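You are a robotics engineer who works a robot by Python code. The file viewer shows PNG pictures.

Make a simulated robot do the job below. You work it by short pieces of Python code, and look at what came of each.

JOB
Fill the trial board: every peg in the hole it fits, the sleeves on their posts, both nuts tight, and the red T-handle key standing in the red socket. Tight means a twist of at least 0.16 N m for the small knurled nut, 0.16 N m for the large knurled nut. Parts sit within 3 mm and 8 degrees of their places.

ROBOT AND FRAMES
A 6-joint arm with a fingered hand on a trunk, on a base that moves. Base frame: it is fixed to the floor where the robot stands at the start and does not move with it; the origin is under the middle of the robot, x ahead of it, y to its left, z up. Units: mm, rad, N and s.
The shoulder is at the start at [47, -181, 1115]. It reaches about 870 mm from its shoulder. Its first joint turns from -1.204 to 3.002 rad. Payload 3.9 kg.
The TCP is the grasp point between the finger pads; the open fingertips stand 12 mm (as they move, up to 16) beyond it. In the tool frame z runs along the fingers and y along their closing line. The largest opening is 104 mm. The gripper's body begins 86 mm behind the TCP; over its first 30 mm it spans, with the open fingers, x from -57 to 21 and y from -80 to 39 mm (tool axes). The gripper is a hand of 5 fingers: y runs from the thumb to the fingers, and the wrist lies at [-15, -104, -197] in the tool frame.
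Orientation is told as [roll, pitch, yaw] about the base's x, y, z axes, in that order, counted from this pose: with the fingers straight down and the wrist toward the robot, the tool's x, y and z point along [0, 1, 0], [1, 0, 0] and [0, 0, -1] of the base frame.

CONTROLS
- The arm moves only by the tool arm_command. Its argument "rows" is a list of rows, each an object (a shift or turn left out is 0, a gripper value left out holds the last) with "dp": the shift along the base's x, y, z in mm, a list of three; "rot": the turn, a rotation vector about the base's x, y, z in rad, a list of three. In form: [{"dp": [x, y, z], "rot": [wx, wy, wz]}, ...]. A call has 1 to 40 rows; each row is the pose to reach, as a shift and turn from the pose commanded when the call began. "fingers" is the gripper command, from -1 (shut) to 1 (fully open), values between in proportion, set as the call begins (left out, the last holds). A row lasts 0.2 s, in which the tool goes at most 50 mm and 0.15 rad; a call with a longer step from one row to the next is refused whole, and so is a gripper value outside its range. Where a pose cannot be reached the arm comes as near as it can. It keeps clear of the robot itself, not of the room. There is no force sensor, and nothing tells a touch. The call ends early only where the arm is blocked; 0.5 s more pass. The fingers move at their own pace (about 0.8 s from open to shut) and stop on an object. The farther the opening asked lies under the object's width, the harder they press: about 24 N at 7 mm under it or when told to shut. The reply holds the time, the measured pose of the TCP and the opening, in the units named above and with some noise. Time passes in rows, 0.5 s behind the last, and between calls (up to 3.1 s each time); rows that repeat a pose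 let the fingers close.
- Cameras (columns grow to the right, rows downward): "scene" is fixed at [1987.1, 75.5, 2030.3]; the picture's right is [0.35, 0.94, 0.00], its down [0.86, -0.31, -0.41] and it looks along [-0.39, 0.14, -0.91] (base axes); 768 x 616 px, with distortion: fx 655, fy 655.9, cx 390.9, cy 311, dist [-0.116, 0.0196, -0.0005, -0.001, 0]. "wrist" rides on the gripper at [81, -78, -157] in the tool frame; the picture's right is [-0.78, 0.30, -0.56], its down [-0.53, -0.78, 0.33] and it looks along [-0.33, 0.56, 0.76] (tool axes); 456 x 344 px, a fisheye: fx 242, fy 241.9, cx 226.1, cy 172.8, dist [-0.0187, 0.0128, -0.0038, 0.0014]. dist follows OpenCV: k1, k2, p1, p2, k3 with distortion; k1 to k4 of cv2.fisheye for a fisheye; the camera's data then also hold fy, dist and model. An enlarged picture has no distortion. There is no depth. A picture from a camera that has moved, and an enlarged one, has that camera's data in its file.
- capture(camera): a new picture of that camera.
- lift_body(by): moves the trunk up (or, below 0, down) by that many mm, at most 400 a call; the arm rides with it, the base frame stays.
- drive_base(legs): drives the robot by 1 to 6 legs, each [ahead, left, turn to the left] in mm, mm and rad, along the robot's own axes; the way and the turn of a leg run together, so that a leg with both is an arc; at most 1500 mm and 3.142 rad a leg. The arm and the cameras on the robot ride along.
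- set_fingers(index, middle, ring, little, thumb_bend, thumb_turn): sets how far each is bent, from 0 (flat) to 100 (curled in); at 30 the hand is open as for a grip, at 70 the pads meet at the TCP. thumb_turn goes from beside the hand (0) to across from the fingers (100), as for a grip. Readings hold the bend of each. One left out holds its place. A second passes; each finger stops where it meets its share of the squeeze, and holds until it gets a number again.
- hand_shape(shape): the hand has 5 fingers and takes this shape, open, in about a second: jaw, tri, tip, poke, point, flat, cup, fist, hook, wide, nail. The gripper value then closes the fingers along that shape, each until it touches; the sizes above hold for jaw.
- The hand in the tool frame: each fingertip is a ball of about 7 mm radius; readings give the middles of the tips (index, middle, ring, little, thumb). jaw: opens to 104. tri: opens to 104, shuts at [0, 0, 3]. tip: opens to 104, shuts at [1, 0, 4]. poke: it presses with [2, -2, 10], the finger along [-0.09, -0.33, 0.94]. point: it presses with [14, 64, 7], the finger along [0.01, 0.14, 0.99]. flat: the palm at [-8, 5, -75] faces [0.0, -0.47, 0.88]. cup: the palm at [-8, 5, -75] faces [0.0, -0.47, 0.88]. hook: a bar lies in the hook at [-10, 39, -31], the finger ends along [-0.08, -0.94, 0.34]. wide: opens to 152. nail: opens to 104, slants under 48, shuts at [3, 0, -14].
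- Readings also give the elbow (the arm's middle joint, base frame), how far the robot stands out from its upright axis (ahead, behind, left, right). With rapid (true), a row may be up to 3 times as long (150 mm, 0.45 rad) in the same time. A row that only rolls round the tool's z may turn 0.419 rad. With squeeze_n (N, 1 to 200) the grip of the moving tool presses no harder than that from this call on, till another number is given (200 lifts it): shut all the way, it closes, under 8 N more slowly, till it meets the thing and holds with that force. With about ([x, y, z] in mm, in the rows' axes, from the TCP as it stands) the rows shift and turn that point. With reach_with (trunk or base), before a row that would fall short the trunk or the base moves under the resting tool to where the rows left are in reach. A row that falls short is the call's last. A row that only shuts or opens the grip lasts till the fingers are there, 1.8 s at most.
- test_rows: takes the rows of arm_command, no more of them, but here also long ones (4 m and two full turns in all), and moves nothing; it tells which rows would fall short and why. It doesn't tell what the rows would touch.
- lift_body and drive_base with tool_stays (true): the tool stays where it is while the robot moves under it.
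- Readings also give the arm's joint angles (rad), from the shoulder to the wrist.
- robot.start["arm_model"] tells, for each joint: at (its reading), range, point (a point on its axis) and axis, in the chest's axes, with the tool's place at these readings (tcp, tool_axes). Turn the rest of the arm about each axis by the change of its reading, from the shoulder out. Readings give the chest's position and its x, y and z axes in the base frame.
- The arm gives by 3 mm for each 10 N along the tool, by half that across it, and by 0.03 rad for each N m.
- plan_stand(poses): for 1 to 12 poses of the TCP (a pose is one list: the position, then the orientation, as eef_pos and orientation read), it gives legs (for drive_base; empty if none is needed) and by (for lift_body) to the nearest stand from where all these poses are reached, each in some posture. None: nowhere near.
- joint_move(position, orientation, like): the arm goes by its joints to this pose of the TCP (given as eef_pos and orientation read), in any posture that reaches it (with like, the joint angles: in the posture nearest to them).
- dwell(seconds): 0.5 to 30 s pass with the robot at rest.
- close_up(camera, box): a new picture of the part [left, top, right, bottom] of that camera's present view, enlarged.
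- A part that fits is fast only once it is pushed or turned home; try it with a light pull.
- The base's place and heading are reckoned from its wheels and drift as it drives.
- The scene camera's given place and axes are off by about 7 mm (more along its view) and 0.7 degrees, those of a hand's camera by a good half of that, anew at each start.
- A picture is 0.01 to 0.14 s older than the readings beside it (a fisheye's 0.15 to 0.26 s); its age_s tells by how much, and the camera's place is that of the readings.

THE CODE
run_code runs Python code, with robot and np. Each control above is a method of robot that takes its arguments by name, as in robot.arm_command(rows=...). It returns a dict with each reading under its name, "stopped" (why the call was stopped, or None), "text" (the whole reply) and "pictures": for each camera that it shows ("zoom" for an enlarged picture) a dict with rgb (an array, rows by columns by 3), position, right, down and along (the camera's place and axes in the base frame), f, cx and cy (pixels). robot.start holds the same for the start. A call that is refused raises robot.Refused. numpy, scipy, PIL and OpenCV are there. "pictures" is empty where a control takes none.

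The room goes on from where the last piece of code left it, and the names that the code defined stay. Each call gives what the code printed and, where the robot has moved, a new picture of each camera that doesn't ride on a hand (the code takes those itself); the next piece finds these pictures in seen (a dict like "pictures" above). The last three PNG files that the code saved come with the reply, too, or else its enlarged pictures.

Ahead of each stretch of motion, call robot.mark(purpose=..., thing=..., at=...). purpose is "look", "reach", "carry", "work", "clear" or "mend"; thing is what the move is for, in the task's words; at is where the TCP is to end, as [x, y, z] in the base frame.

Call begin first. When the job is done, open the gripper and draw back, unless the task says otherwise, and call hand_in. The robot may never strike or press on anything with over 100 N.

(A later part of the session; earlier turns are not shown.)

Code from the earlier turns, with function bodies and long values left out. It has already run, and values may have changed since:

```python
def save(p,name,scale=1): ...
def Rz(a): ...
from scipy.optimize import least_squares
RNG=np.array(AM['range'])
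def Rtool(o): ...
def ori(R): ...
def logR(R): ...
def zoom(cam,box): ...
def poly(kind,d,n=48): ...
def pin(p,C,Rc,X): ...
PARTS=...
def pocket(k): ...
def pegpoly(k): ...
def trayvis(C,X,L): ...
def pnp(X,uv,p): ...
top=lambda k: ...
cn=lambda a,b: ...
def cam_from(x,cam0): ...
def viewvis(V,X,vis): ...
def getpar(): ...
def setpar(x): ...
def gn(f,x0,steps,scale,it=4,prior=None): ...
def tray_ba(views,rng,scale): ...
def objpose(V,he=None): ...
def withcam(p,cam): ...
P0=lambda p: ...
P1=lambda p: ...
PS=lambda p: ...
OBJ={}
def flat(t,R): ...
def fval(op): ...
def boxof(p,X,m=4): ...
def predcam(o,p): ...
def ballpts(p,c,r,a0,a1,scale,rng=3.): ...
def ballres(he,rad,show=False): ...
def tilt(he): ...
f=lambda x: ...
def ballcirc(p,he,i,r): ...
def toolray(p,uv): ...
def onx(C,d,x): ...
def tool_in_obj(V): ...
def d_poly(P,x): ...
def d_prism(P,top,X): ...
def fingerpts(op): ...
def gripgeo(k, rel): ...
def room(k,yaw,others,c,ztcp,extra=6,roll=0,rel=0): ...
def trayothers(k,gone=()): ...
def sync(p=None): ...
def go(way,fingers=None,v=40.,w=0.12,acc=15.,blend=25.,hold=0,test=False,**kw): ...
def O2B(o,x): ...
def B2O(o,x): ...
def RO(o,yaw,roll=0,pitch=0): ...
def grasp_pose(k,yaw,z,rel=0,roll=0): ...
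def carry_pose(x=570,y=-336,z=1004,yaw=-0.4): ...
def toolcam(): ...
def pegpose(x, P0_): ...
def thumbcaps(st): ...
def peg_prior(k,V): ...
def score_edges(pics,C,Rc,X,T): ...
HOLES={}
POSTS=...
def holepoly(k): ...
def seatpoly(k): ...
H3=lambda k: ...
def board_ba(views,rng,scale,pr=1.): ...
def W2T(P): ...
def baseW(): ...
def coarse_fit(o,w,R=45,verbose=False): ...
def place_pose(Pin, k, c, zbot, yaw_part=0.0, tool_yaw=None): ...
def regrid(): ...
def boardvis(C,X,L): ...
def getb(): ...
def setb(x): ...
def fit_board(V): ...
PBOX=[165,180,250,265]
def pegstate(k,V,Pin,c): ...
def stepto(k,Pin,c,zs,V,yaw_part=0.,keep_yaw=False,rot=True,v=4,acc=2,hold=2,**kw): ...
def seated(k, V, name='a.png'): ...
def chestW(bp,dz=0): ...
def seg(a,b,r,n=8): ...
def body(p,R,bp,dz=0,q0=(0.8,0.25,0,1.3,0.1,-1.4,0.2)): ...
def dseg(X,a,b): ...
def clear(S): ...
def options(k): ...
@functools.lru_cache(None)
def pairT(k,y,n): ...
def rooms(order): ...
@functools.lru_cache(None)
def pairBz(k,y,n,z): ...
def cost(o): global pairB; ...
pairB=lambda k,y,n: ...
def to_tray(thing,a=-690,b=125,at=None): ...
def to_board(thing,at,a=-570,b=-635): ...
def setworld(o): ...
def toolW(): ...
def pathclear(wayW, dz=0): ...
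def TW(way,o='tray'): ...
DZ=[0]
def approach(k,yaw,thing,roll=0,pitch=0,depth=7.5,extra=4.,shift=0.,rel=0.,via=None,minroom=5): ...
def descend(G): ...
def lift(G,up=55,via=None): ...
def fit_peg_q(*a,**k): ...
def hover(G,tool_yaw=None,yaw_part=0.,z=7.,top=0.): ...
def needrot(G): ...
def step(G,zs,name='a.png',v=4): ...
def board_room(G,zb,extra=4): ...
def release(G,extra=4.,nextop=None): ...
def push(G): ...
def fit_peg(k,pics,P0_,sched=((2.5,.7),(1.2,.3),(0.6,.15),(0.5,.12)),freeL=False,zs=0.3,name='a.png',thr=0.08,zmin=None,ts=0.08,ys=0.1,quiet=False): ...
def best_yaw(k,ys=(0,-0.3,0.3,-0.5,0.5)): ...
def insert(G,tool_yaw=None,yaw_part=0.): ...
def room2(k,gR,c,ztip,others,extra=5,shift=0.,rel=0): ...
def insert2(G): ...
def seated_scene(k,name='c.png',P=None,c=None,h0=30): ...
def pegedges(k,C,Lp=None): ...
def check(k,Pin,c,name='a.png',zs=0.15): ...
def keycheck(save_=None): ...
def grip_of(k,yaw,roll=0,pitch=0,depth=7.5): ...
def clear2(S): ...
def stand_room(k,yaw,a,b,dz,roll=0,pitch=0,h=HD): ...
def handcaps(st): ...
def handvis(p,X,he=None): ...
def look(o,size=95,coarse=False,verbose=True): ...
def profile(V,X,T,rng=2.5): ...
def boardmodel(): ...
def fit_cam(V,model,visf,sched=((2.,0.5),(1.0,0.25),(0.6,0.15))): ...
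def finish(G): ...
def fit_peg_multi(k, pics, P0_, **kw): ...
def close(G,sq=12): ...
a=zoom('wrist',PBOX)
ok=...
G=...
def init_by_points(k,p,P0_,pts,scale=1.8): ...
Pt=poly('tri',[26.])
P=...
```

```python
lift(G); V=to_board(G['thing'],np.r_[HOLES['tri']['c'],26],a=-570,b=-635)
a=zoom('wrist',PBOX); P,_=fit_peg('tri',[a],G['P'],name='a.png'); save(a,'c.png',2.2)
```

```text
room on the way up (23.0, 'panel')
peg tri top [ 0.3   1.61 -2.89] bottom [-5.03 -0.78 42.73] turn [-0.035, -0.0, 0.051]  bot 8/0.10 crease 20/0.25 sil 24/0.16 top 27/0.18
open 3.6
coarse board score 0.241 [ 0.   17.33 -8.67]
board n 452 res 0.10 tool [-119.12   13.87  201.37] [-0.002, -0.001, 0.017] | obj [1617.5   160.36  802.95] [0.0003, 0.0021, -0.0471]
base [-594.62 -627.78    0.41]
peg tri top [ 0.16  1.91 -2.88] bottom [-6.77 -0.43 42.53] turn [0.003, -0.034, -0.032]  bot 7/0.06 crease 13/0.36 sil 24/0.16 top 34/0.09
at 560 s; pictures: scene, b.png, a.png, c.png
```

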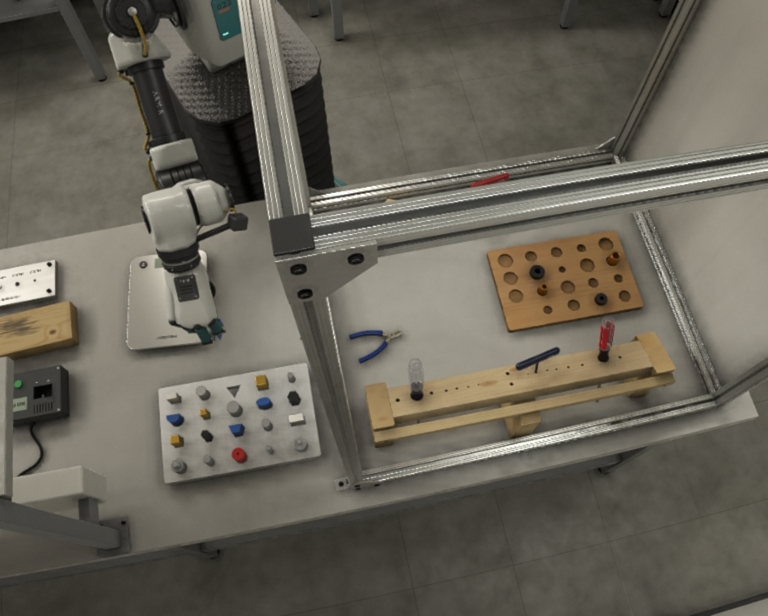

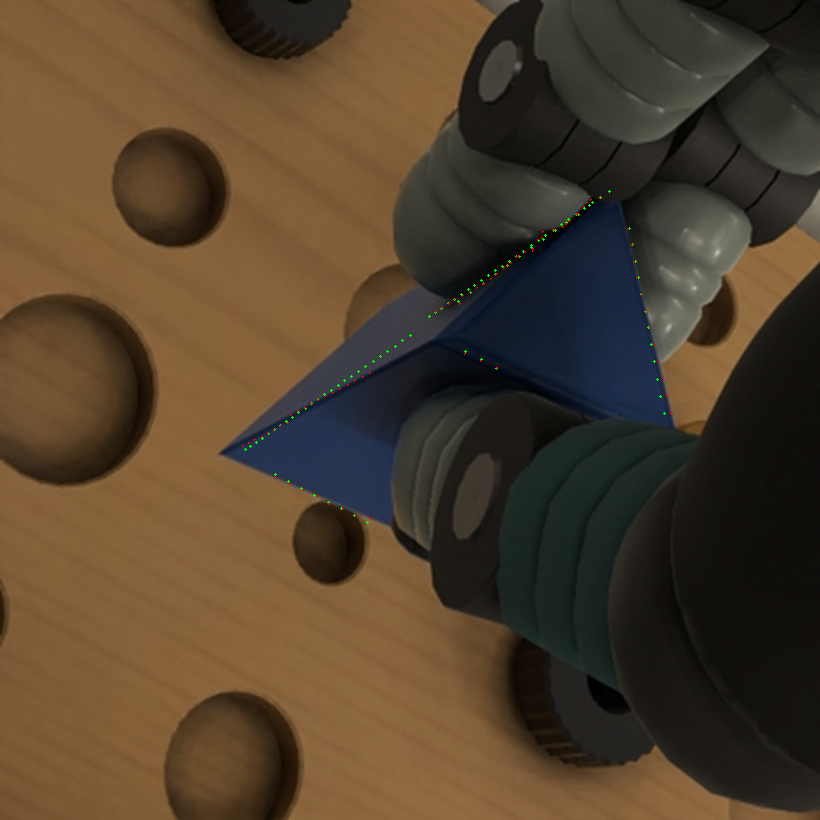

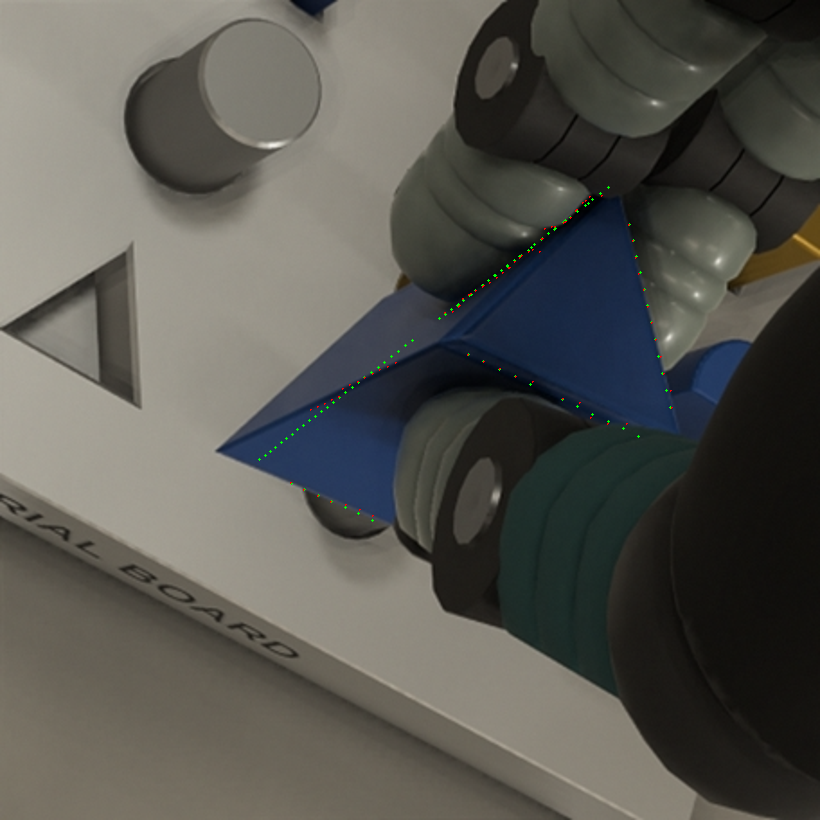

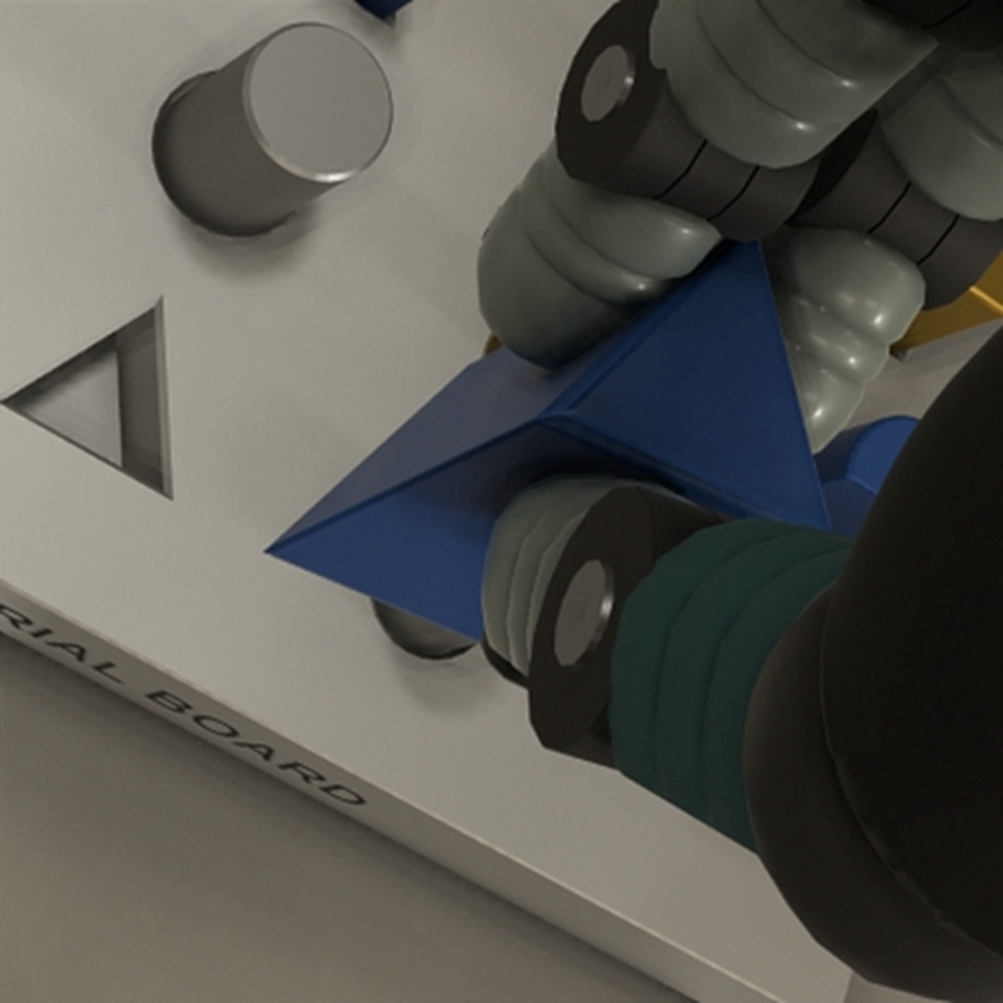

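```python
import inspect
import types
out=[]
for n,f in list(globals().items()):
    if isinstance(f,types.FunctionType):
        try: out.append(n+str(inspect.signature(f)))
        except Exception as e: out.append(n)
print('\n'.join(s[:200] for s in out))
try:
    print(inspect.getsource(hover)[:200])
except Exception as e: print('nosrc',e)
print(list(G.keys()))
```

```text
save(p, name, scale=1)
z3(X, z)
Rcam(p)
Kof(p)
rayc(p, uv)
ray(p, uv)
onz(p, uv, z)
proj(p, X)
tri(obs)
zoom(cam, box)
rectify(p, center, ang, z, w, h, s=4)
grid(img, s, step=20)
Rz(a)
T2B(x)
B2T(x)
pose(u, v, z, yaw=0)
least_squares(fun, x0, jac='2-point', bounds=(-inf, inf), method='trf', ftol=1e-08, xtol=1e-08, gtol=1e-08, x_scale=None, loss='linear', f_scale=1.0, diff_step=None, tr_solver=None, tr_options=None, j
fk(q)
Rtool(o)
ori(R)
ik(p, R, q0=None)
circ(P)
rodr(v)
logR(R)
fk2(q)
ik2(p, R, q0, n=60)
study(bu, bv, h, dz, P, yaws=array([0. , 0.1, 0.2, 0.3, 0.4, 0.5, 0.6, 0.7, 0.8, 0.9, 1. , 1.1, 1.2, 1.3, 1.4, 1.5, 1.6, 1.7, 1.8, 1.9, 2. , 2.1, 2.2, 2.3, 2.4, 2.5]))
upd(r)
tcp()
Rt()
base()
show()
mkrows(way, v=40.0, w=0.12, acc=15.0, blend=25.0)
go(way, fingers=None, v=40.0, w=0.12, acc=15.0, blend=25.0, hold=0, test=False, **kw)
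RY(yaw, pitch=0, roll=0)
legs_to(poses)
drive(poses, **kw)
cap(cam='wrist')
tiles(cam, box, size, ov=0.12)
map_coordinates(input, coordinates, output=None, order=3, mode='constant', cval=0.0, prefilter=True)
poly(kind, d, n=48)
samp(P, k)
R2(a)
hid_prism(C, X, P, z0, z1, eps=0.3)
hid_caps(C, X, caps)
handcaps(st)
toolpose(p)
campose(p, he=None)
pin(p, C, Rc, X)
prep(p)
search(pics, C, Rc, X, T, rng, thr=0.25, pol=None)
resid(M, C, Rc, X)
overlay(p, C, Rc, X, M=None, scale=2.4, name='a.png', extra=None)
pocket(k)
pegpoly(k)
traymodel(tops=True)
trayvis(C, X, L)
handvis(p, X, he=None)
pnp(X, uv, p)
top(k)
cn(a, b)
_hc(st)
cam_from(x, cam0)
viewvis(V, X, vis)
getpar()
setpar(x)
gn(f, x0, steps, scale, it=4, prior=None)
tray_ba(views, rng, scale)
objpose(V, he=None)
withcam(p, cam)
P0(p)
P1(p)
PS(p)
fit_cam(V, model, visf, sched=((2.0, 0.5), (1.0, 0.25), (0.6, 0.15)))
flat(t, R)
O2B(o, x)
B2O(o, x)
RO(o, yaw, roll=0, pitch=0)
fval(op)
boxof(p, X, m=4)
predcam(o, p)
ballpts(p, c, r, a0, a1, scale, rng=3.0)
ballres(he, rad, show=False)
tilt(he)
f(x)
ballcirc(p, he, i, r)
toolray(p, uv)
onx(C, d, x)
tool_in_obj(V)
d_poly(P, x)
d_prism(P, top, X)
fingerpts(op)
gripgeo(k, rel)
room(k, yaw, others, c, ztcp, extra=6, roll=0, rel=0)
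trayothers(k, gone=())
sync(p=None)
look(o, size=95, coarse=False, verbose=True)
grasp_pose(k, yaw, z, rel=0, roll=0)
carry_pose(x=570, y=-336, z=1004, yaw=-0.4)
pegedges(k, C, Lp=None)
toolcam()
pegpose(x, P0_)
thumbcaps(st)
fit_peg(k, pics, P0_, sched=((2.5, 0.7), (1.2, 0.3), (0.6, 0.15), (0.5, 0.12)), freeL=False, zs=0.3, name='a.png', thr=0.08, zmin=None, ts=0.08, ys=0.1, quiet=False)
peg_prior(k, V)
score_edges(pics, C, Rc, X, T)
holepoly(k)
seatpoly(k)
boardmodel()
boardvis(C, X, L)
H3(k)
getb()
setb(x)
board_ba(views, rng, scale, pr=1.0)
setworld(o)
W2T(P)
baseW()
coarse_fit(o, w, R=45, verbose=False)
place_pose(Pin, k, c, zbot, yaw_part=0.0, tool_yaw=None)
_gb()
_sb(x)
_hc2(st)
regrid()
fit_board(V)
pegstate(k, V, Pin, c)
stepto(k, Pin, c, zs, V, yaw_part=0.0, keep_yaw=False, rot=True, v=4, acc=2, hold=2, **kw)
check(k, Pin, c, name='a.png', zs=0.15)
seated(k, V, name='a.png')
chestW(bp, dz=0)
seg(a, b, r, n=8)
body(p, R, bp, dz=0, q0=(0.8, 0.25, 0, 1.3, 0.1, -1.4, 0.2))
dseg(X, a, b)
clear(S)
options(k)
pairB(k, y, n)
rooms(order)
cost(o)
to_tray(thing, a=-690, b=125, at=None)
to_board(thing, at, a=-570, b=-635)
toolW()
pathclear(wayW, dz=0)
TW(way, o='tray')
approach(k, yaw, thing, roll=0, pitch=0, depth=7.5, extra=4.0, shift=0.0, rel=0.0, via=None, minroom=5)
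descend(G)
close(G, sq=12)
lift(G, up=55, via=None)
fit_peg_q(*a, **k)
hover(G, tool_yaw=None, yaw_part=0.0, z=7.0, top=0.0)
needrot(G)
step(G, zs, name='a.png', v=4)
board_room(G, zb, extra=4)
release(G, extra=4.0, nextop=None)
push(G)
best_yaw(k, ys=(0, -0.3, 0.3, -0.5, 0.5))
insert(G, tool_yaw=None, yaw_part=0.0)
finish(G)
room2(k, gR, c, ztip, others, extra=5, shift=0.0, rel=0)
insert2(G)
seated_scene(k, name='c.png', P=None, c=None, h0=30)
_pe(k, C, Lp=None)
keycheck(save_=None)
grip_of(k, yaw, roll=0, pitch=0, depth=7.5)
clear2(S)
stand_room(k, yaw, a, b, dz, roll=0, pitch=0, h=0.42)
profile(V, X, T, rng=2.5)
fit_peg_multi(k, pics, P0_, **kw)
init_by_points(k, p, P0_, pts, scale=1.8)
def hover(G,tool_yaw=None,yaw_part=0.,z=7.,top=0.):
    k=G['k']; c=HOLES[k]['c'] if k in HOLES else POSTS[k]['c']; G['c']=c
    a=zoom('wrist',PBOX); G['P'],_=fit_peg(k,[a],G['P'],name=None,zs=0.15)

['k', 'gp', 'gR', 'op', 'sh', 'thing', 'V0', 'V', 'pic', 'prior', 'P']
at 560 s; pictures: none, as the robot has not moved
```

```python
Pt=poly('tri',PARTS['tri']['dims']); print(Pt.round(2).tolist())
P_0=(np.array([0.3,0.,-2.9]),Rtool([0,0,0]).T@Rz(np.arctan2((Rtool([0,0,0])@G['prior'][1])[1,0],(Rtool([0,0,0])@G['prior'][1])[0,0])))
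print(P_0[1].round(2).tolist())
pts=[(np.r_[Pt[1],-0.7],(537,419)),(np.r_[Pt[0],-0.7],(757,232)),(np.r_[Pt[2],-0.7],(836,540)),(np.r_[Pt[1],-45.3],(264,551)),(np.r_[Pt[0],-45.3],(470,365))]
Pn=init_by_points('tri',a,P_0,pts,scale=2.2)
Pn2,_=fit_peg('tri',[a],Pn,sched=((0.8,.25),(0.6,.15),(0.4,.1)),name='a.png')
print(Pn[0],Pn2[0],Pn2[1].round(3).tolist())
save(a,'b.png',2.2)
```

```text
[[15.01, 0.0], [-7.51, 13.0], [-7.51, -13.0]]
[[0.0, 1.0, 0.0], [1.0, -0.0, 0.0], [0.0, 0.0, -1.0]]
[-0.934, 2.127, 0.06, 0.055, -0.022, -0.084] 7.9
peg tri top [-0.49  2.15 -2.85] bottom [-1.55 -0.32 43.07] turn [-0.0, 0.001, 0.0]  bot 22/0.02 crease 26/0.02 sil 19/0.11 top 36/0.10
[-0.63  2.13 -2.84] [-0.49  2.15 -2.85] [[0.083, 0.996, 0.023], [0.995, -0.084, 0.054], [0.055, 0.018, -0.998]]
at 560 s; pictures: a.png, b.png
```

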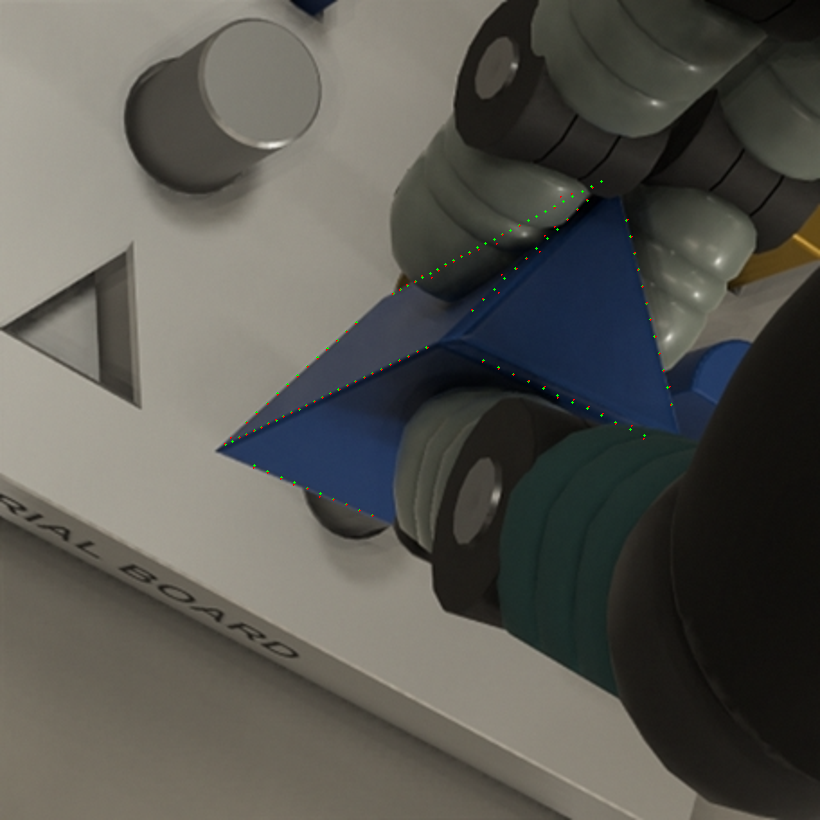

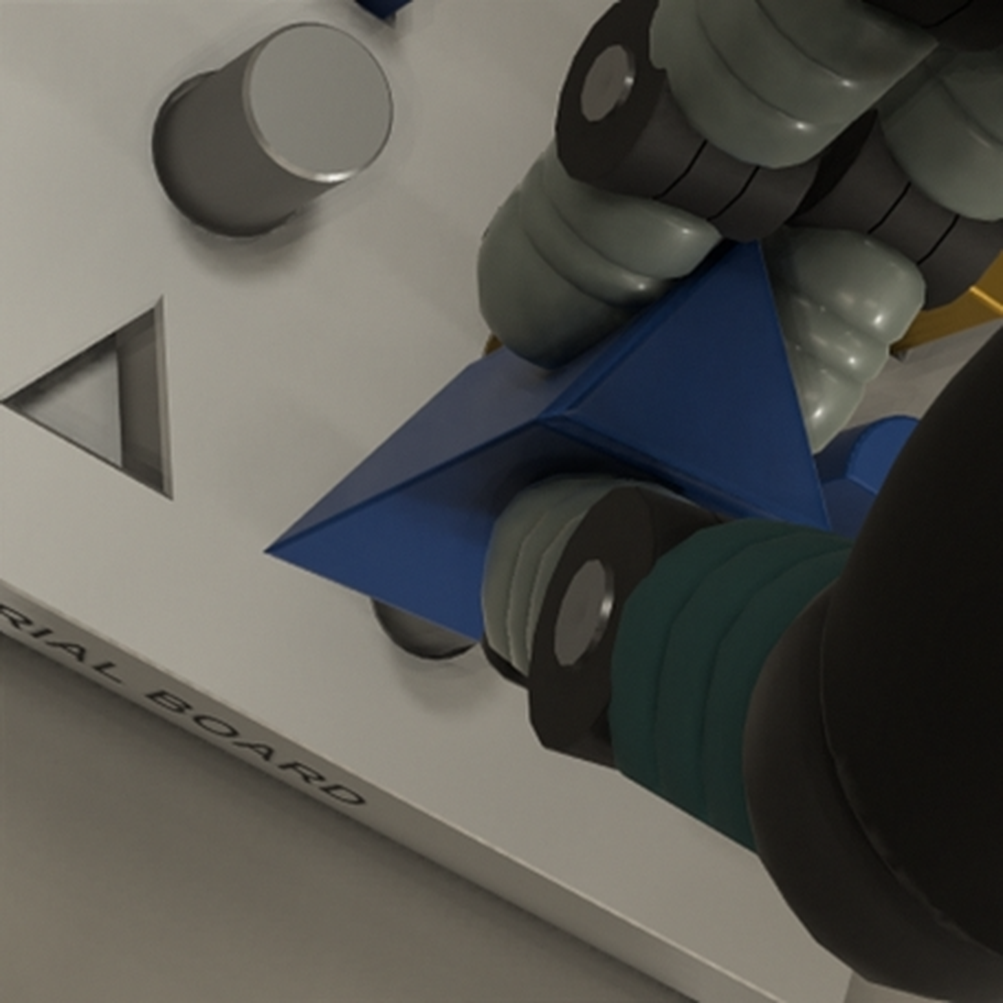

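```python
G['P']=Pn2
print(HOLES['tri']['c'],HOLES['tri'].get('yaw'),holepoly('tri').round(1).tolist())
def hover(G,tool_yaw=None,yaw_part=0.,z=7.,top=0.,refit=True):
    k=G['k']; c=HOLES[k]['c'] if k in HOLES else POSTS[k]['c']; G['c']=c
    if refit: a=zoom('wrist',PBOX); G['P'],_=fit_peg(k,[a],G['P'],name=None,zs=0.15,sched=((1.2,.3),(0.6,.15),(0.5,.12)))
    pp,pR=place_pose(G['P'],k,c,top+z,yaw_part,tool_yaw=tool_yaw); G['yp']=yaw_part; G['keep']=tool_yaw is not None
    way=TW([(pp+[0,0,max(60-top,30)],pR),(pp,None)],'board'); txt=go(way+TW([(pp-[0,0,25],None)],'board'),test=True)['text']; assert txt.startswith('every row'),txt
    t,R=OBJ['tray']; cl,bad=pathclear([(R.T@(p-t),None if r is None else R.T@r) for p,r in way],DZ[0]); assert cl[0]>=5,cl
    go(way,v=38,acc=8,hold=2)
    G['V'],G['P'],G['s']=check(k,G['P'],c)
print(ori(place_pose(G['P'],'tri',HOLES['tri']['c'],7)[1]))
hover(G,refit=False)
```

```text
[-65.05   0.  ] None [[-48.2, 0.0], [-73.5, 14.6], [-73.5, -14.6]]
[ 0.02 -0.05 -0.08]
peg tri top [-0.87  2.19 -2.86] bottom [-1.14 -0.75 43.05] turn [0.01, 0.017, 0.007]  bot 22/0.07 crease 26/0.06 sil 18/0.22 top 35/0.06
  board n 416 res 0.06 tool [-67.3   -0.51  49.69] [0.025, -0.051, -0.084] open 5.4
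  -> tri bottom off [-0.82 -0.68  6.64] top off [-0.29 -1.62 52.63] yaw -0.005
at 562 s; pictures: scene, a.png
```

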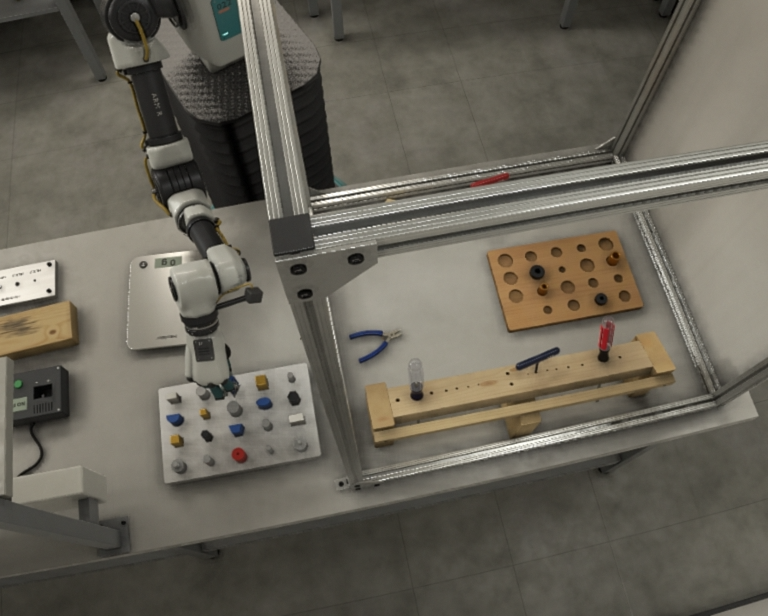

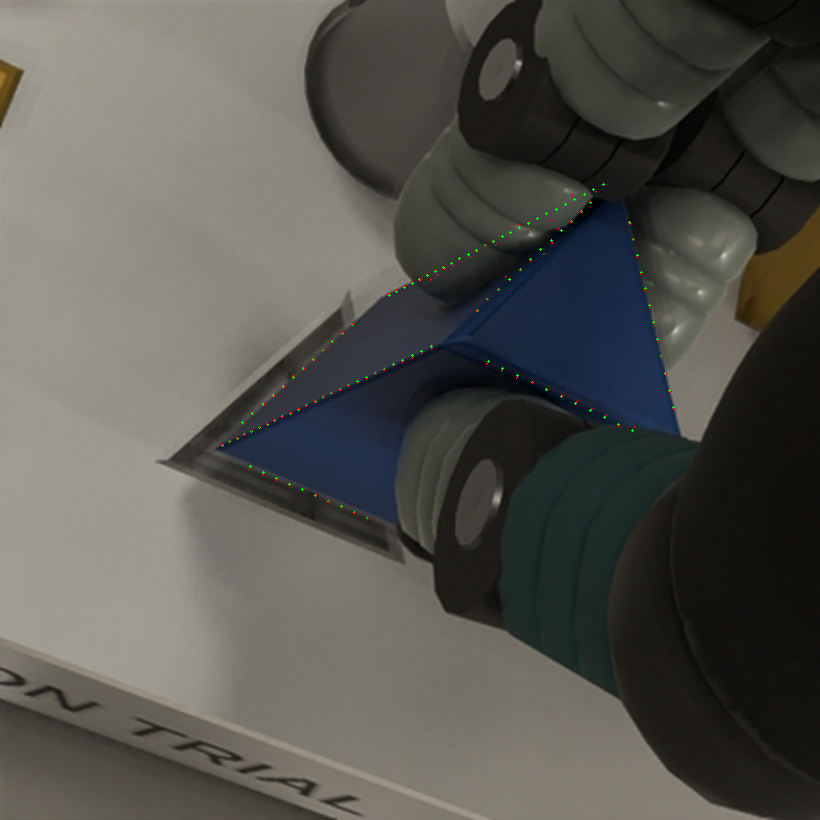

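```python
ok=insert2(G); print(ok)
```

```text
peg tri top [-0.85  2.21 -2.86] bottom [-1.07 -0.65 43.05] turn [-0.002, 0.001, -0.003]  crease 25/0.03 sil 15/0.19 top 24/0.03
  board n 410 res 0.07 tool [-67.56   1.65  42.82] [0.008, -0.065, -0.073] open 5.4
  -> tri bottom off [-0.44  0.77 -0.19] top off [-0.55  0.63 45.81] yaw 0.008
push to -8.0 (np.float64(1.1568301571772706), 'r24')
peg tri top [-0.77  2.19 -2.86] bottom [-1.18 -0.8  43.04] turn [0.003, -0.004, -0.007]  crease 20/0.02 sil 10/0.17 top 24/0.05
  board n 401 res 0.07 tool [-65.99   0.62  34.78] [0.007, -0.064, -0.075] open 5.8
  -> tri bottom off [ 0.93 -0.38 -8.23] top off [ 0.99 -0.32 37.77] yaw 0.013
True
at 565 s; pictures: scene, a.png, b.png
```

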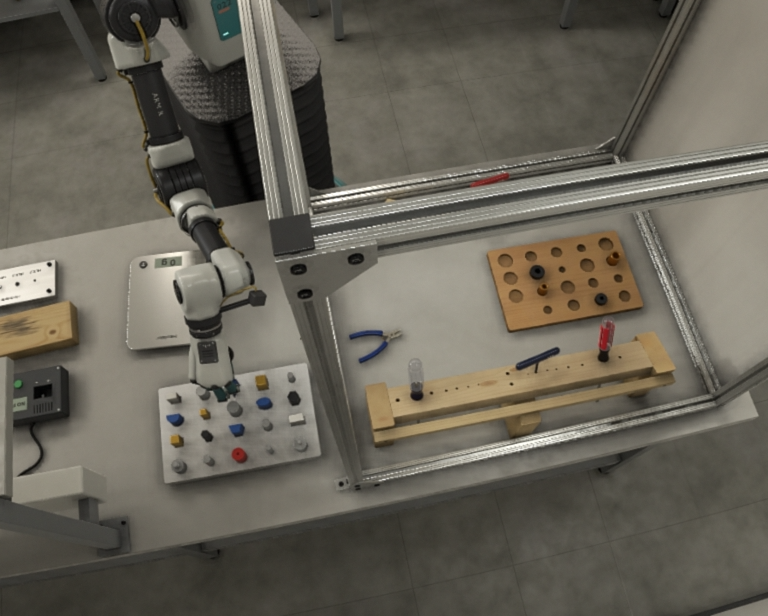

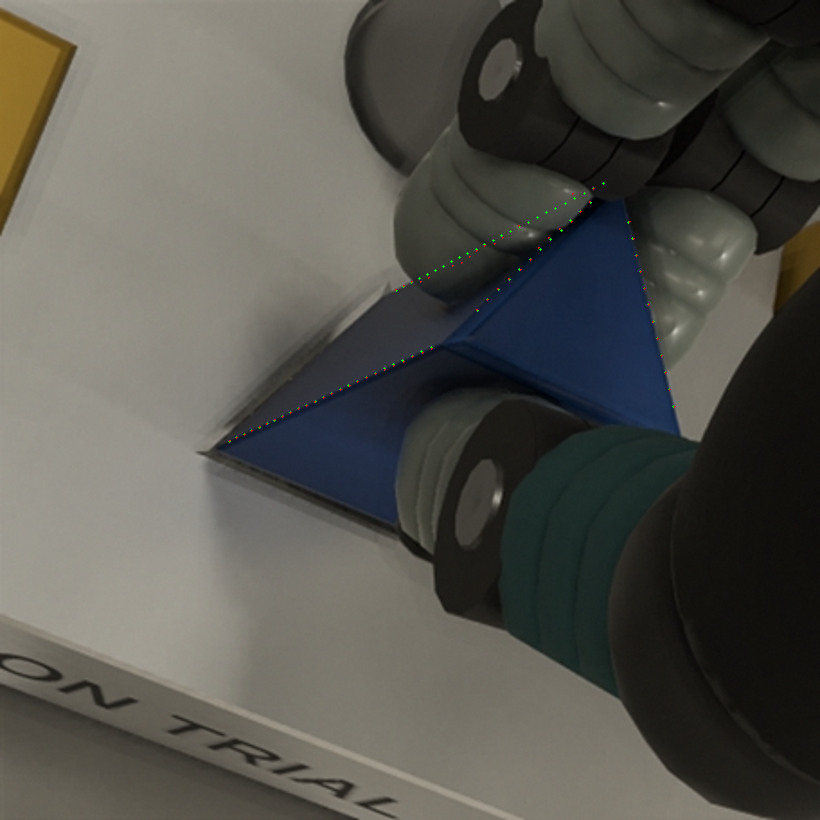

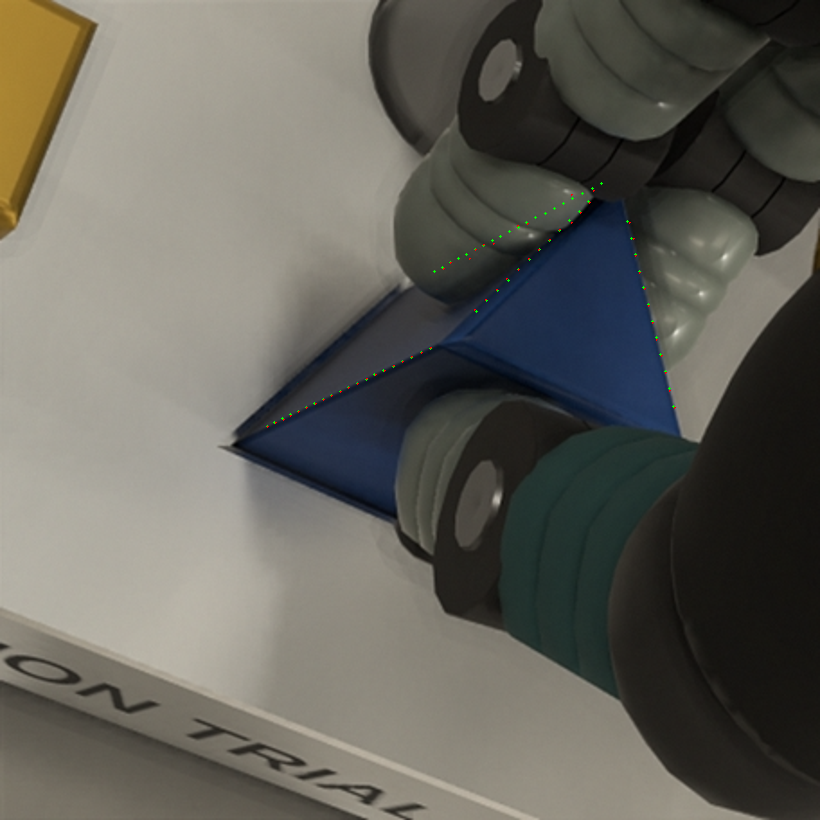

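```python
print(G['op']); G['op']=max(G['op'],10.5); print(finish(G)); print(keycheck())
```

```text
16.09999999999928
open 19.3 [  8.5  16.2   4.1  -8.6  17.1   4.5  -0.9 -19.2   2.7]
board n 497 res 0.08 tool [-120.73   13.52  199.56] [-0.0, -0.008, 0.003] | obj [1618.12  161.7   803.17] [-0.0011, 0.0037, -0.0417]
scene: top of tri at 29.5 score 0.73
True
key: red px 6605 6601 shared 6580
None
at 569 s; pictures: scene, c.png
```

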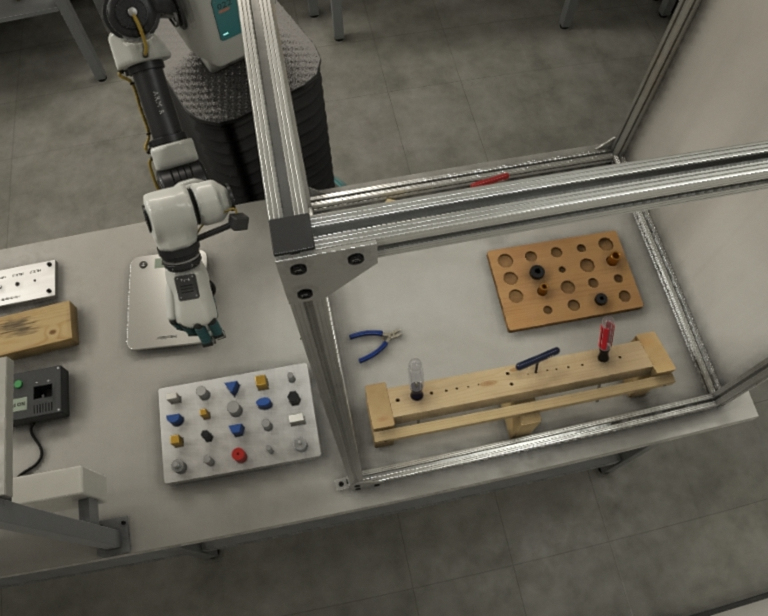

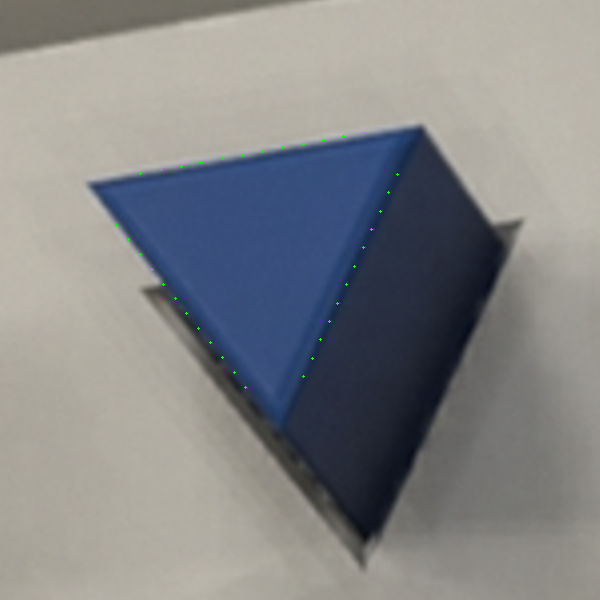

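```python
z1=zoom('scene',[515,240,640,320]); save(z1,'a.png',1.3)
z2=zoom('scene',[165,425,320,490]); save(z2,'b.png',1.3)
print({k:{kk:(np.round(vv,2).tolist() if isinstance(vv,np.ndarray) else vv) for kk,vv in PARTS[k].items()} for k in ['slL','slS','nutL','nutS']})
print(POSTS)
```

```text
{'slL': {'row': 1, 'col': 0, 'kind': 'round', 'dims': [22.74], 'yaw': np.float64(-0.0038503558748973674), 'h': np.float64(23.64752073650958), 'pr': np.float64(13.270481646285614), 'off': [-0.52, 1.16], 'where': 'tray', 'len': 46.0, 'top': 38.0}, 'slS': {'row': 2, 'col': 3, 'kind': 'round', 'dims': [17.91], 'yaw': np.float64(-0.0010057622045287484), 'h': np.float64(23.711385177216307), 'pr': np.float64(10.751560808947463), 'off': [-0.46, 0.04], 'where': 'tray', 'len': 46.0, 'top': 38.0}, 'nutL': {'row': 1, 'col': 3, 'kind': 'round', 'dims': [29.97], 'yaw': np.float64(0.006418061167321342), 'h': np.float64(14.304913896550115), 'pr': 0.0, 'off': [0.6, -0.69], 'where': 'tray', 'len': 46.0, 'top': 38.0}, 'nutS': {'row': 3, 'col': 1, 'kind': 'round', 'dims': [24.27], 'yaw': np.float64(0.0013691299962110379), 'h': np.float64(14.18068644234604), 'pr': 0.0, 'off': [0.94, 0.28], 'where': 'tray', 'len': 46.0, 'top': 38.0}}
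{'nutS': {'c': array([ 70.47, 116.  ]), 'cyl': [[23.812591188578466, 23.343188342092972], [5.826790427147192, 39.61869270398165]]}, 'slS': {'c': array([70.47, 58.  ]), 'cyl': [[9.943210770144274, 34.593756882044374]]}, 'key': {'c': array([70.47,  0.  ]), 'cyl': [[23.895833587270186, 30.009857900517396]]}, 'slL': {'c': array([ 70.47, -58.  ]), 'cyl': [[14.907363386785017, 34.450435349883136]]}, 'nutL': {'c': array([  70.47, -116.  ]), 'cyl': [[23.89043216109107, 22.91415089220466], [11.404021511952237, 39.85469085254363]]}}
at 569 s; pictures: a.png, b.png
```

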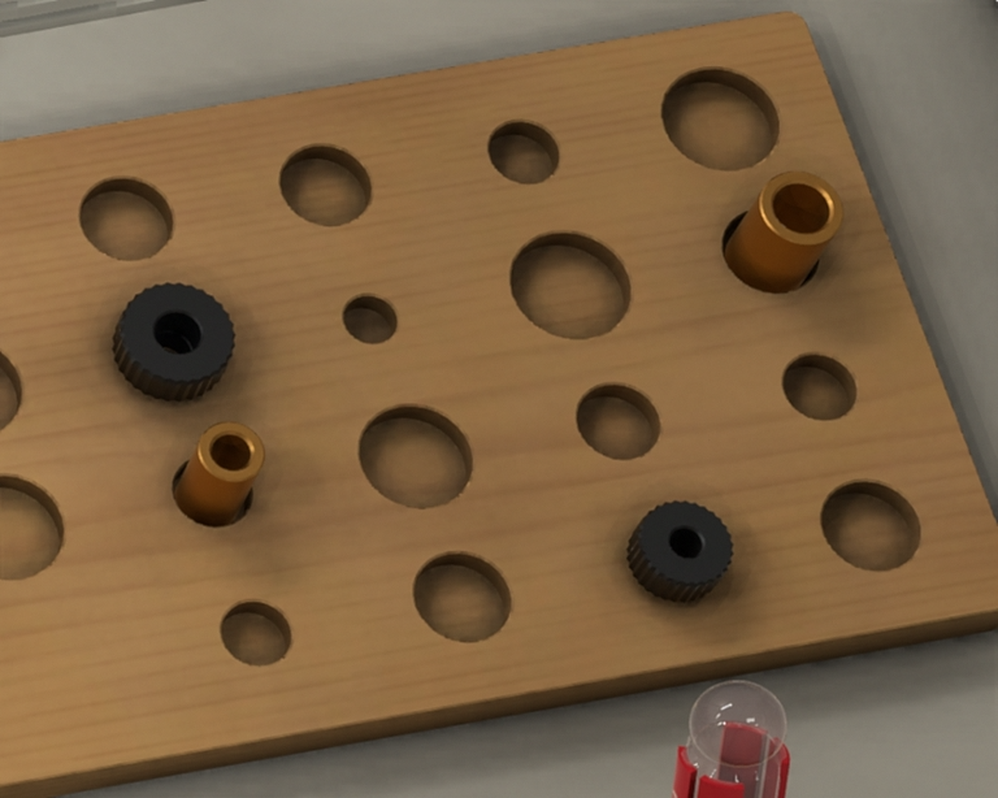

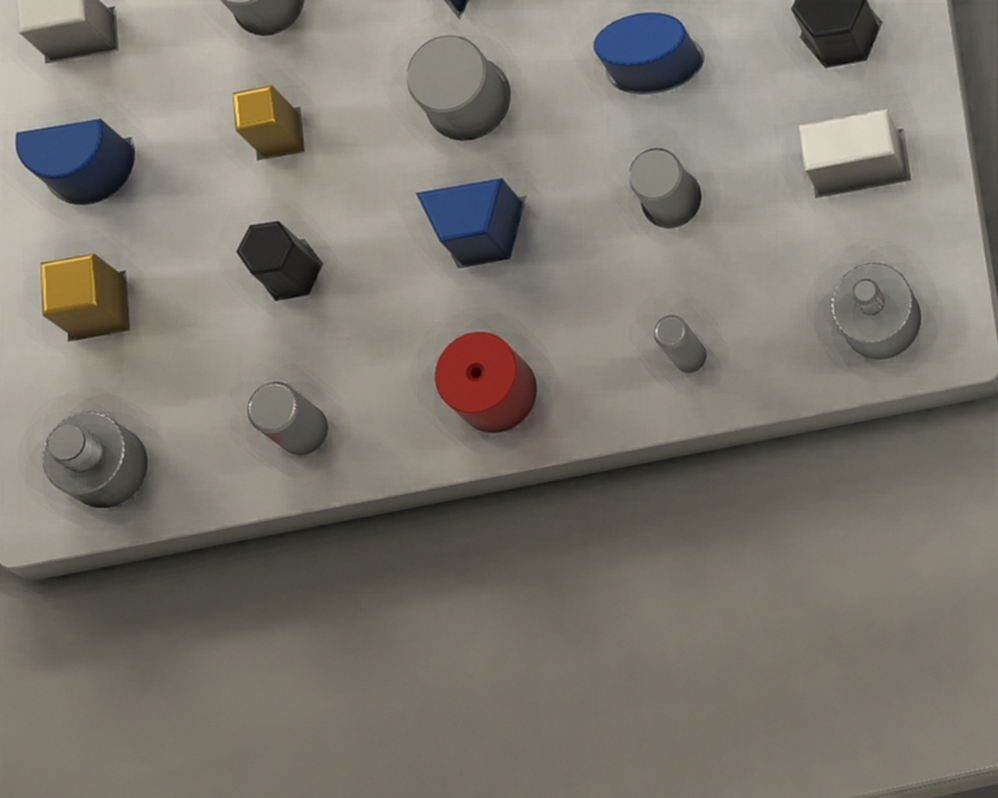

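```python
for k in ('slL','slS'): PARTS[k].update(top=24.,len=32.)
for k in ('nutL','nutS'): PARTS[k].update(top=14.,len=14.)
PARTS['slL']['dims']=[23.]; PARTS['slS']['dims']=[18.]
print(baseW(),DZ)
for k in ('slL','slS'):
    for yaw in (0,0.2,0.4,0.6):
        R=Rtool([0,0,yaw]); c=POSTS[k]['c']
        print(k,yaw,go(TW([(np.r_[c,110],R),(np.r_[c,28],R)],'board'),test=True)['text'][:150])
for yaw in (0.2,0.35,0.5):
    for a_,b_ in ((-750,155),(-720,155),(-690,155),(-720,125)):
        print('slL',yaw,a_,b_,stand_room('slL',yaw,a_,b_,0))
```

```text
[-594.68 -624.9     0.41] [0]
slL 0 would fall short: row 7, 8, 9, 10 (row 7: the arm is stretched; short by 11.0 mm and 0.0 rad; the last pose is in reach with the trunk moved by -200.0
slL 0.2 would fall short: row 7, 8, 9, 10 (row 7: the arm is stretched; short by 16.0 mm and 0.017 rad; the last pose is in reach with the trunk moved by -200
slL 0.4 would fall short: row 7, 8, 9, 10 (row 7: the arm is stretched; short by 24.0 mm and 0.035 rad; the last pose is in reach with the trunk moved by -100
slL 0.6 would fall short: row 7, 8, 9, 10 (row 7: the arm is stretched; short by 35.0 mm and 0.07 rad; the last pose is in reach with the trunk moved by -150.
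slS 0 would fall short: row 7, 8, 9, 10 (row 7: joint 3 at its end (1 is at the shoulder); short by 23.0 mm and 0.0 rad; the last pose is in reach with the 
slS 0.2 would fall short: row 7, 8, 9, 10 (row 7: the arm is stretched; short by 23.0 mm and 0.017 rad; the last pose is in reach with the trunk moved by -200
slS 0.4 would fall short: row 7, 8, 9, 10 (row 7: the arm is stretched; short by 29.0 mm and 0.035 rad; the last pose is in reach with the trunk moved by -100
slS 0.6 would fall short: row 6, 7, 8, 9, 10 (row 6: the arm is stretched; short by 5.0 mm and 0.017 rad; the last pose is in reach with the trunk moved by -1
slL 0.2 -750 155 (28.0, 'panel')
slL 0.2 -720 155 (28.0, 'panel')
slL 0.2 -690 155 (28.0, 'panel')
slL 0.2 -720 125 (28.0, 'panel')
slL 0.35 -750 155 (45.0, 'panel')
slL 0.35 -720 155 (45.0, 'panel')
slL 0.35 -690 155 (45.0, 'panel')
slL 0.35 -720 125 (45.0, 'panel')
slL 0.5 -750 155 (63.0, 'panel')
slL 0.5 -720 155 (63.0, 'panel')
slL 0.5 -690 155 (63.0, 'panel')
slL 0.5 -720 125 (63.0, 'panel')
at 569 s; pictures: scene
```

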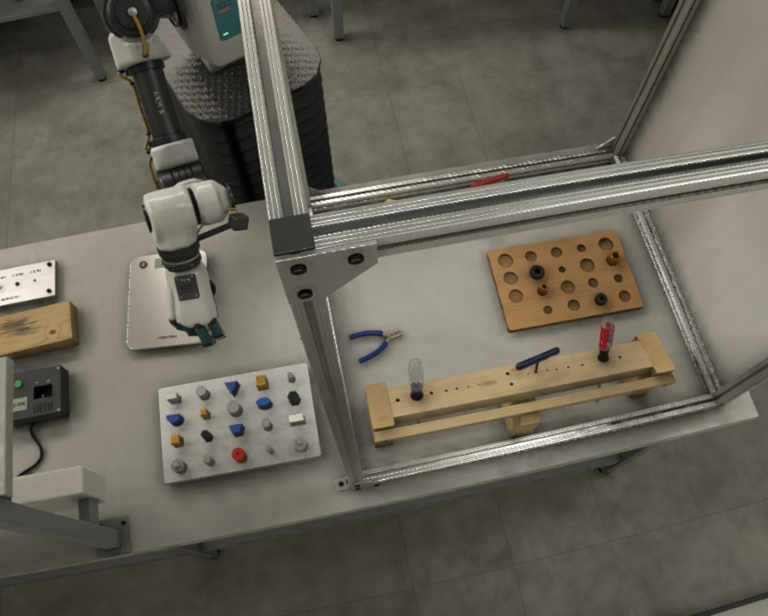

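```python
print(robot.start['text'][:1500])
z1=zoom('scene',[60,0,420,290]); save(z1,'a.png',1.3)
```

```text
t: 0.0
eef_pos: [523.9, -485.2, 938.0]
orientation: [0.001, 0.002, 0.0]
opening: 103.4
shape: jaw
bend: [30.0, 30.0, 30.0, 30.0, 30.0, 97.0]
fingertips: [[5.7, 58.0, 3.3], [-11.6, 58.7, 3.6], [-27.8, 58.7, 0.3], [-42.9, 57.0, -18.3], [-0.6, -59.0, 2.1]]
joint angles: [0.593, 1.058, 0.0, 1.805, 1.028, -1.494, 0.202]
elbow: [143.5, -473.5, 980.3]
trunk travel left (down, up): [-225.0, 232.0]
robot x, y, heading: [2.8, 2.4, -0.005]
stands out: [600.0, 304.0, 289.0, 546.0]
chest position: [10.0, -4.6, 1119.5]
chest axes: [[0.9897, 0.0006, -0.1429], [0.0, 1.0, 0.004], [0.1429, -0.0039, 0.9897]]
at 569 s; pictures: a.png
```

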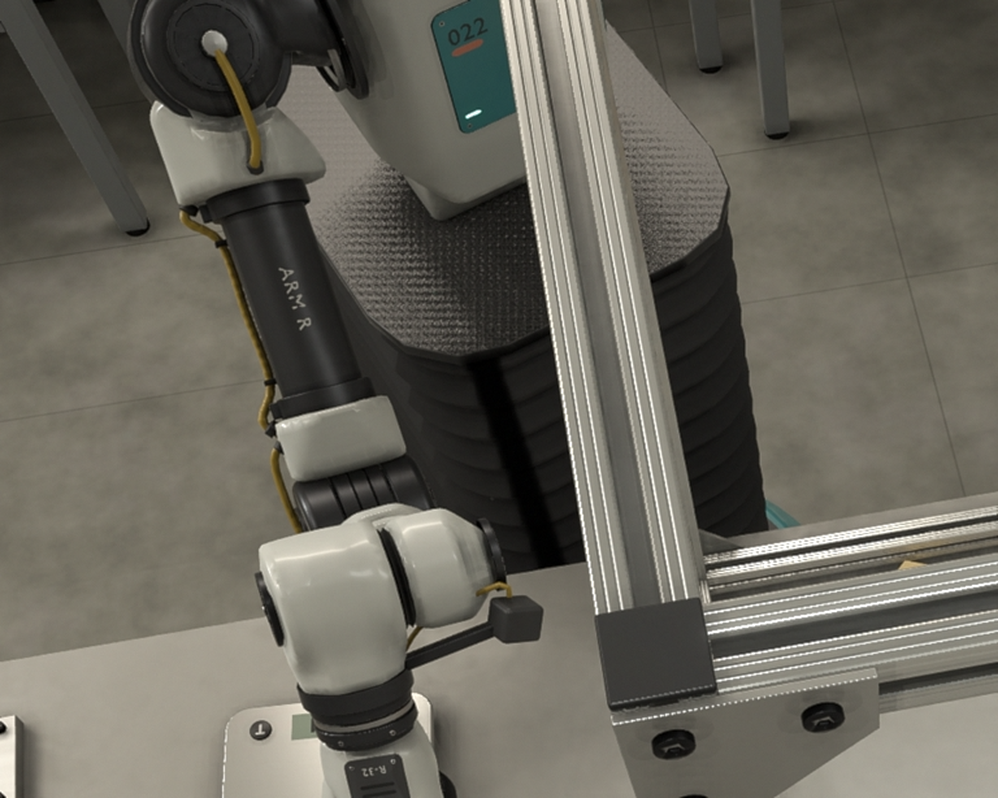

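```python
import time
tB,RB=OBJ['board']; tT,RTt=OBJ['tray']
def B2W(x): return RTt.T@(tB+RB@np.array(x,float)-tT)
print([ (k,B2W(np.r_[POSTS[k]['c'],30]).round(0).tolist()) for k in POSTS], ori(RTt.T@RB@Rtool([0,0,0])))
def clear3(S):
    X,r=S[:,:3],S[:,3]; d={}
    d['posts']=min((dseg(X,(a,b,-16),(a,b,900))-21-r).min() for a,b in ((-300,225),(-285,-520),(336,-513)))
    d['table']=np.where(X[:,0]>-360,X[:,2]-r-14,999).min()
    d['shelf']=np.where((X[:,2]>300)&(X[:,0]>60),X[:,1]+950-r,999).min()
    k=min(d,key=d.get); return round(float(d[k]),0),k
def yawrange(pw,bp,dz,ys=np.arange(-2.4,2.81,0.1)):
    i0=int(np.argmin(abs(ys-0.0))); res={}
    for sg in (1,-1):
        q=(0.8,0.25,0,1.3,0.1,-1.4,0.2); i=i0; why=''
        while 0<=i<len(ys):
            S,q,e=body(pw,Rtool([0,0,ys[i]]),bp,dz,q0=q); c=clear3(S)
            if e>1 or q[3]<0.35: why='ik%d'%np.argmin(np.minimum(q-RNG[:,0],RNG[:,1]-q)[[0,1,3,4,5,6]]) if e>1 else 'str'; break
            if c[0]<15: why=c[1]; break
            i+=sg
        res[sg]=(round(float(ys[i-sg]),1),why)
    return res[-1],res[1]
t0=time.time()
print(RNG.round(2).tolist())
for k in ('nutS','nutL'):
    pw=B2W(np.r_[POSTS[k]['c'],36])
    for h,dz in ((0.42,-100),(0.42,-200),(0.8,0),(0.8,-100),(0.8,-200)):
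        for b in (-640,-720,-800,-880):
            print(k,h,dz,b,yawrange(pw,(-575,b,h),dz))
print(time.time()-t0)
```

```text
[('nutS', [254.0, -602.0, 39.0]), ('slS', [254.0, -660.0, 39.0]), ('key', [254.0, -718.0, 39.0]), ('slL', [255.0, -776.0, 39.0]), ('nutL', [255.0, -834.0, 39.0])] [-0.  0.  0.]
[[-1.15, 2.97], [-0.4, 2.57], [0.0, 0.0], [0.03, 2.51], [-2.86, 2.86], [-2.01, 2.01], [-3.0, 3.0]]
nutS 0.42 -100 -640 ((-0.2, 'str'), (0.5, 'str'))
nutS 0.42 -100 -720 ((0.1, 'ik2'), (-0.1, 'ik2'))
nutS 0.42 -100 -800 ((0.1, 'ik1'), (-0.1, 'ik1'))
nutS 0.42 -100 -880 ((0.1, 'ik1'), (-0.1, 'ik1'))
nutS 0.42 -200 -640 ((-0.6, 'str'), (0.9, 'ik2'))
nutS 0.42 -200 -720 ((-0.1, 'str'), (0.7, 'ik2'))
nutS 0.42 -200 -800 ((0.1, 'ik1'), (-0.1, 'ik1'))
nutS 0.42 -200 -880 ((0.1, 'ik1'), (-0.1, 'ik1'))
nutS 0.8 0 -640 ((-0.5, 'ik2'), (0.8, 'ik2'))
nutS 0.8 0 -720 ((0.1, 'str'), (-0.1, 'str'))
nutS 0.8 0 -800 ((0.1, 'ik2'), (-0.1, 'ik2'))
nutS 0.8 0 -880 ((0.1, 'ik2'), (-0.1, 'ik2'))
nutS 0.8 -100 -640 ((-1.0, 'ik2'), (1.2, 'ik2'))
nutS 0.8 -100 -720 ((-0.6, 'str'), (1.1, 'ik2'))
nutS 0.8 -100 -800 ((-0.2, 'str'), (0.8, 'str'))
nutS 0.8 -100 -880 ((0.1, 'ik2'), (-0.1, 'ik2'))
nutS 0.8 -200 -640 ((0.1, 'table'), (-0.1, 'table'))
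nutS 0.8 -200 -720 ((0.1, 'table'), (-0.1, 'table'))
nutS 0.8 -200 -800 ((-0.5, 'str'), (1.1, 'str'))
nutS 0.8 -200 -880 ((0.1, 'str'), (-0.1, 'str'))
nutL 0.42 -100 -640 ((-0.8, 'str'), (0.5, 'ik2'))
nutL 0.42 -100 -720 ((-0.7, 'str'), (0.7, 'ik2'))
nutL 0.42 -100 -800 ((-0.5, 'str'), (0.7, 'ik2'))
nutL 0.42 -100 -880 ((-0.1, 'str'), (0.5, 'ik2'))
nutL 0.42 -200 -640 ((0.1, 'table'), (-0.1, 'table'))
nutL 0.42 -200 -720 ((0.1, 'table'), (-0.1, 'table'))
nutL 0.42 -200 -800 ((-0.8, 'str'), (1.0, 'ik2'))
nutL 0.42 -200 -880 ((-0.5, 'str'), (0.9, 'ik2'))
nutL 0.8 0 -640 ((-0.9, 'str'), (0.6, 'ik2'))
nutL 0.8 0 -720 ((-0.9, 'ik2'), (0.7, 'ik2'))
nutL 0.8 0 -800 ((-0.7, 'str'), (0.8, 'ik2'))
nutL 0.8 0 -880 ((-0.4, 'str'), (0.7, 'ik2'))
nutL 0.8 -100 -640 ((-1.3, 'str'), (0.9, 'ik4'))
nutL 0.8 -100 -720 ((-1.3, 'str'), (1.1, 'ik2'))
nutL 0.8 -100 -800 ((-1.2, 'ik2'), (1.2, 'ik2'))
nutL 0.8 -100 -880 ((-0.9, 'str'), (1.2, 'ik2'))
nutL 0.8 -200 -640 ((0.1, 'ik4'), (-0.1, 'ik4'))
nutL 0.8 -200 -720 ((-0.2, 'table'), (1.2, 'ik4'))
nutL 0.8 -200 -800 ((0.1, 'table'), (-0.1, 'table'))
nutL 0.8 -200 -880 ((0.1, 'table'), (-0.1, 'table'))
5.7838134765625
at 569 s; pictures: none, as the robot has not moved
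```

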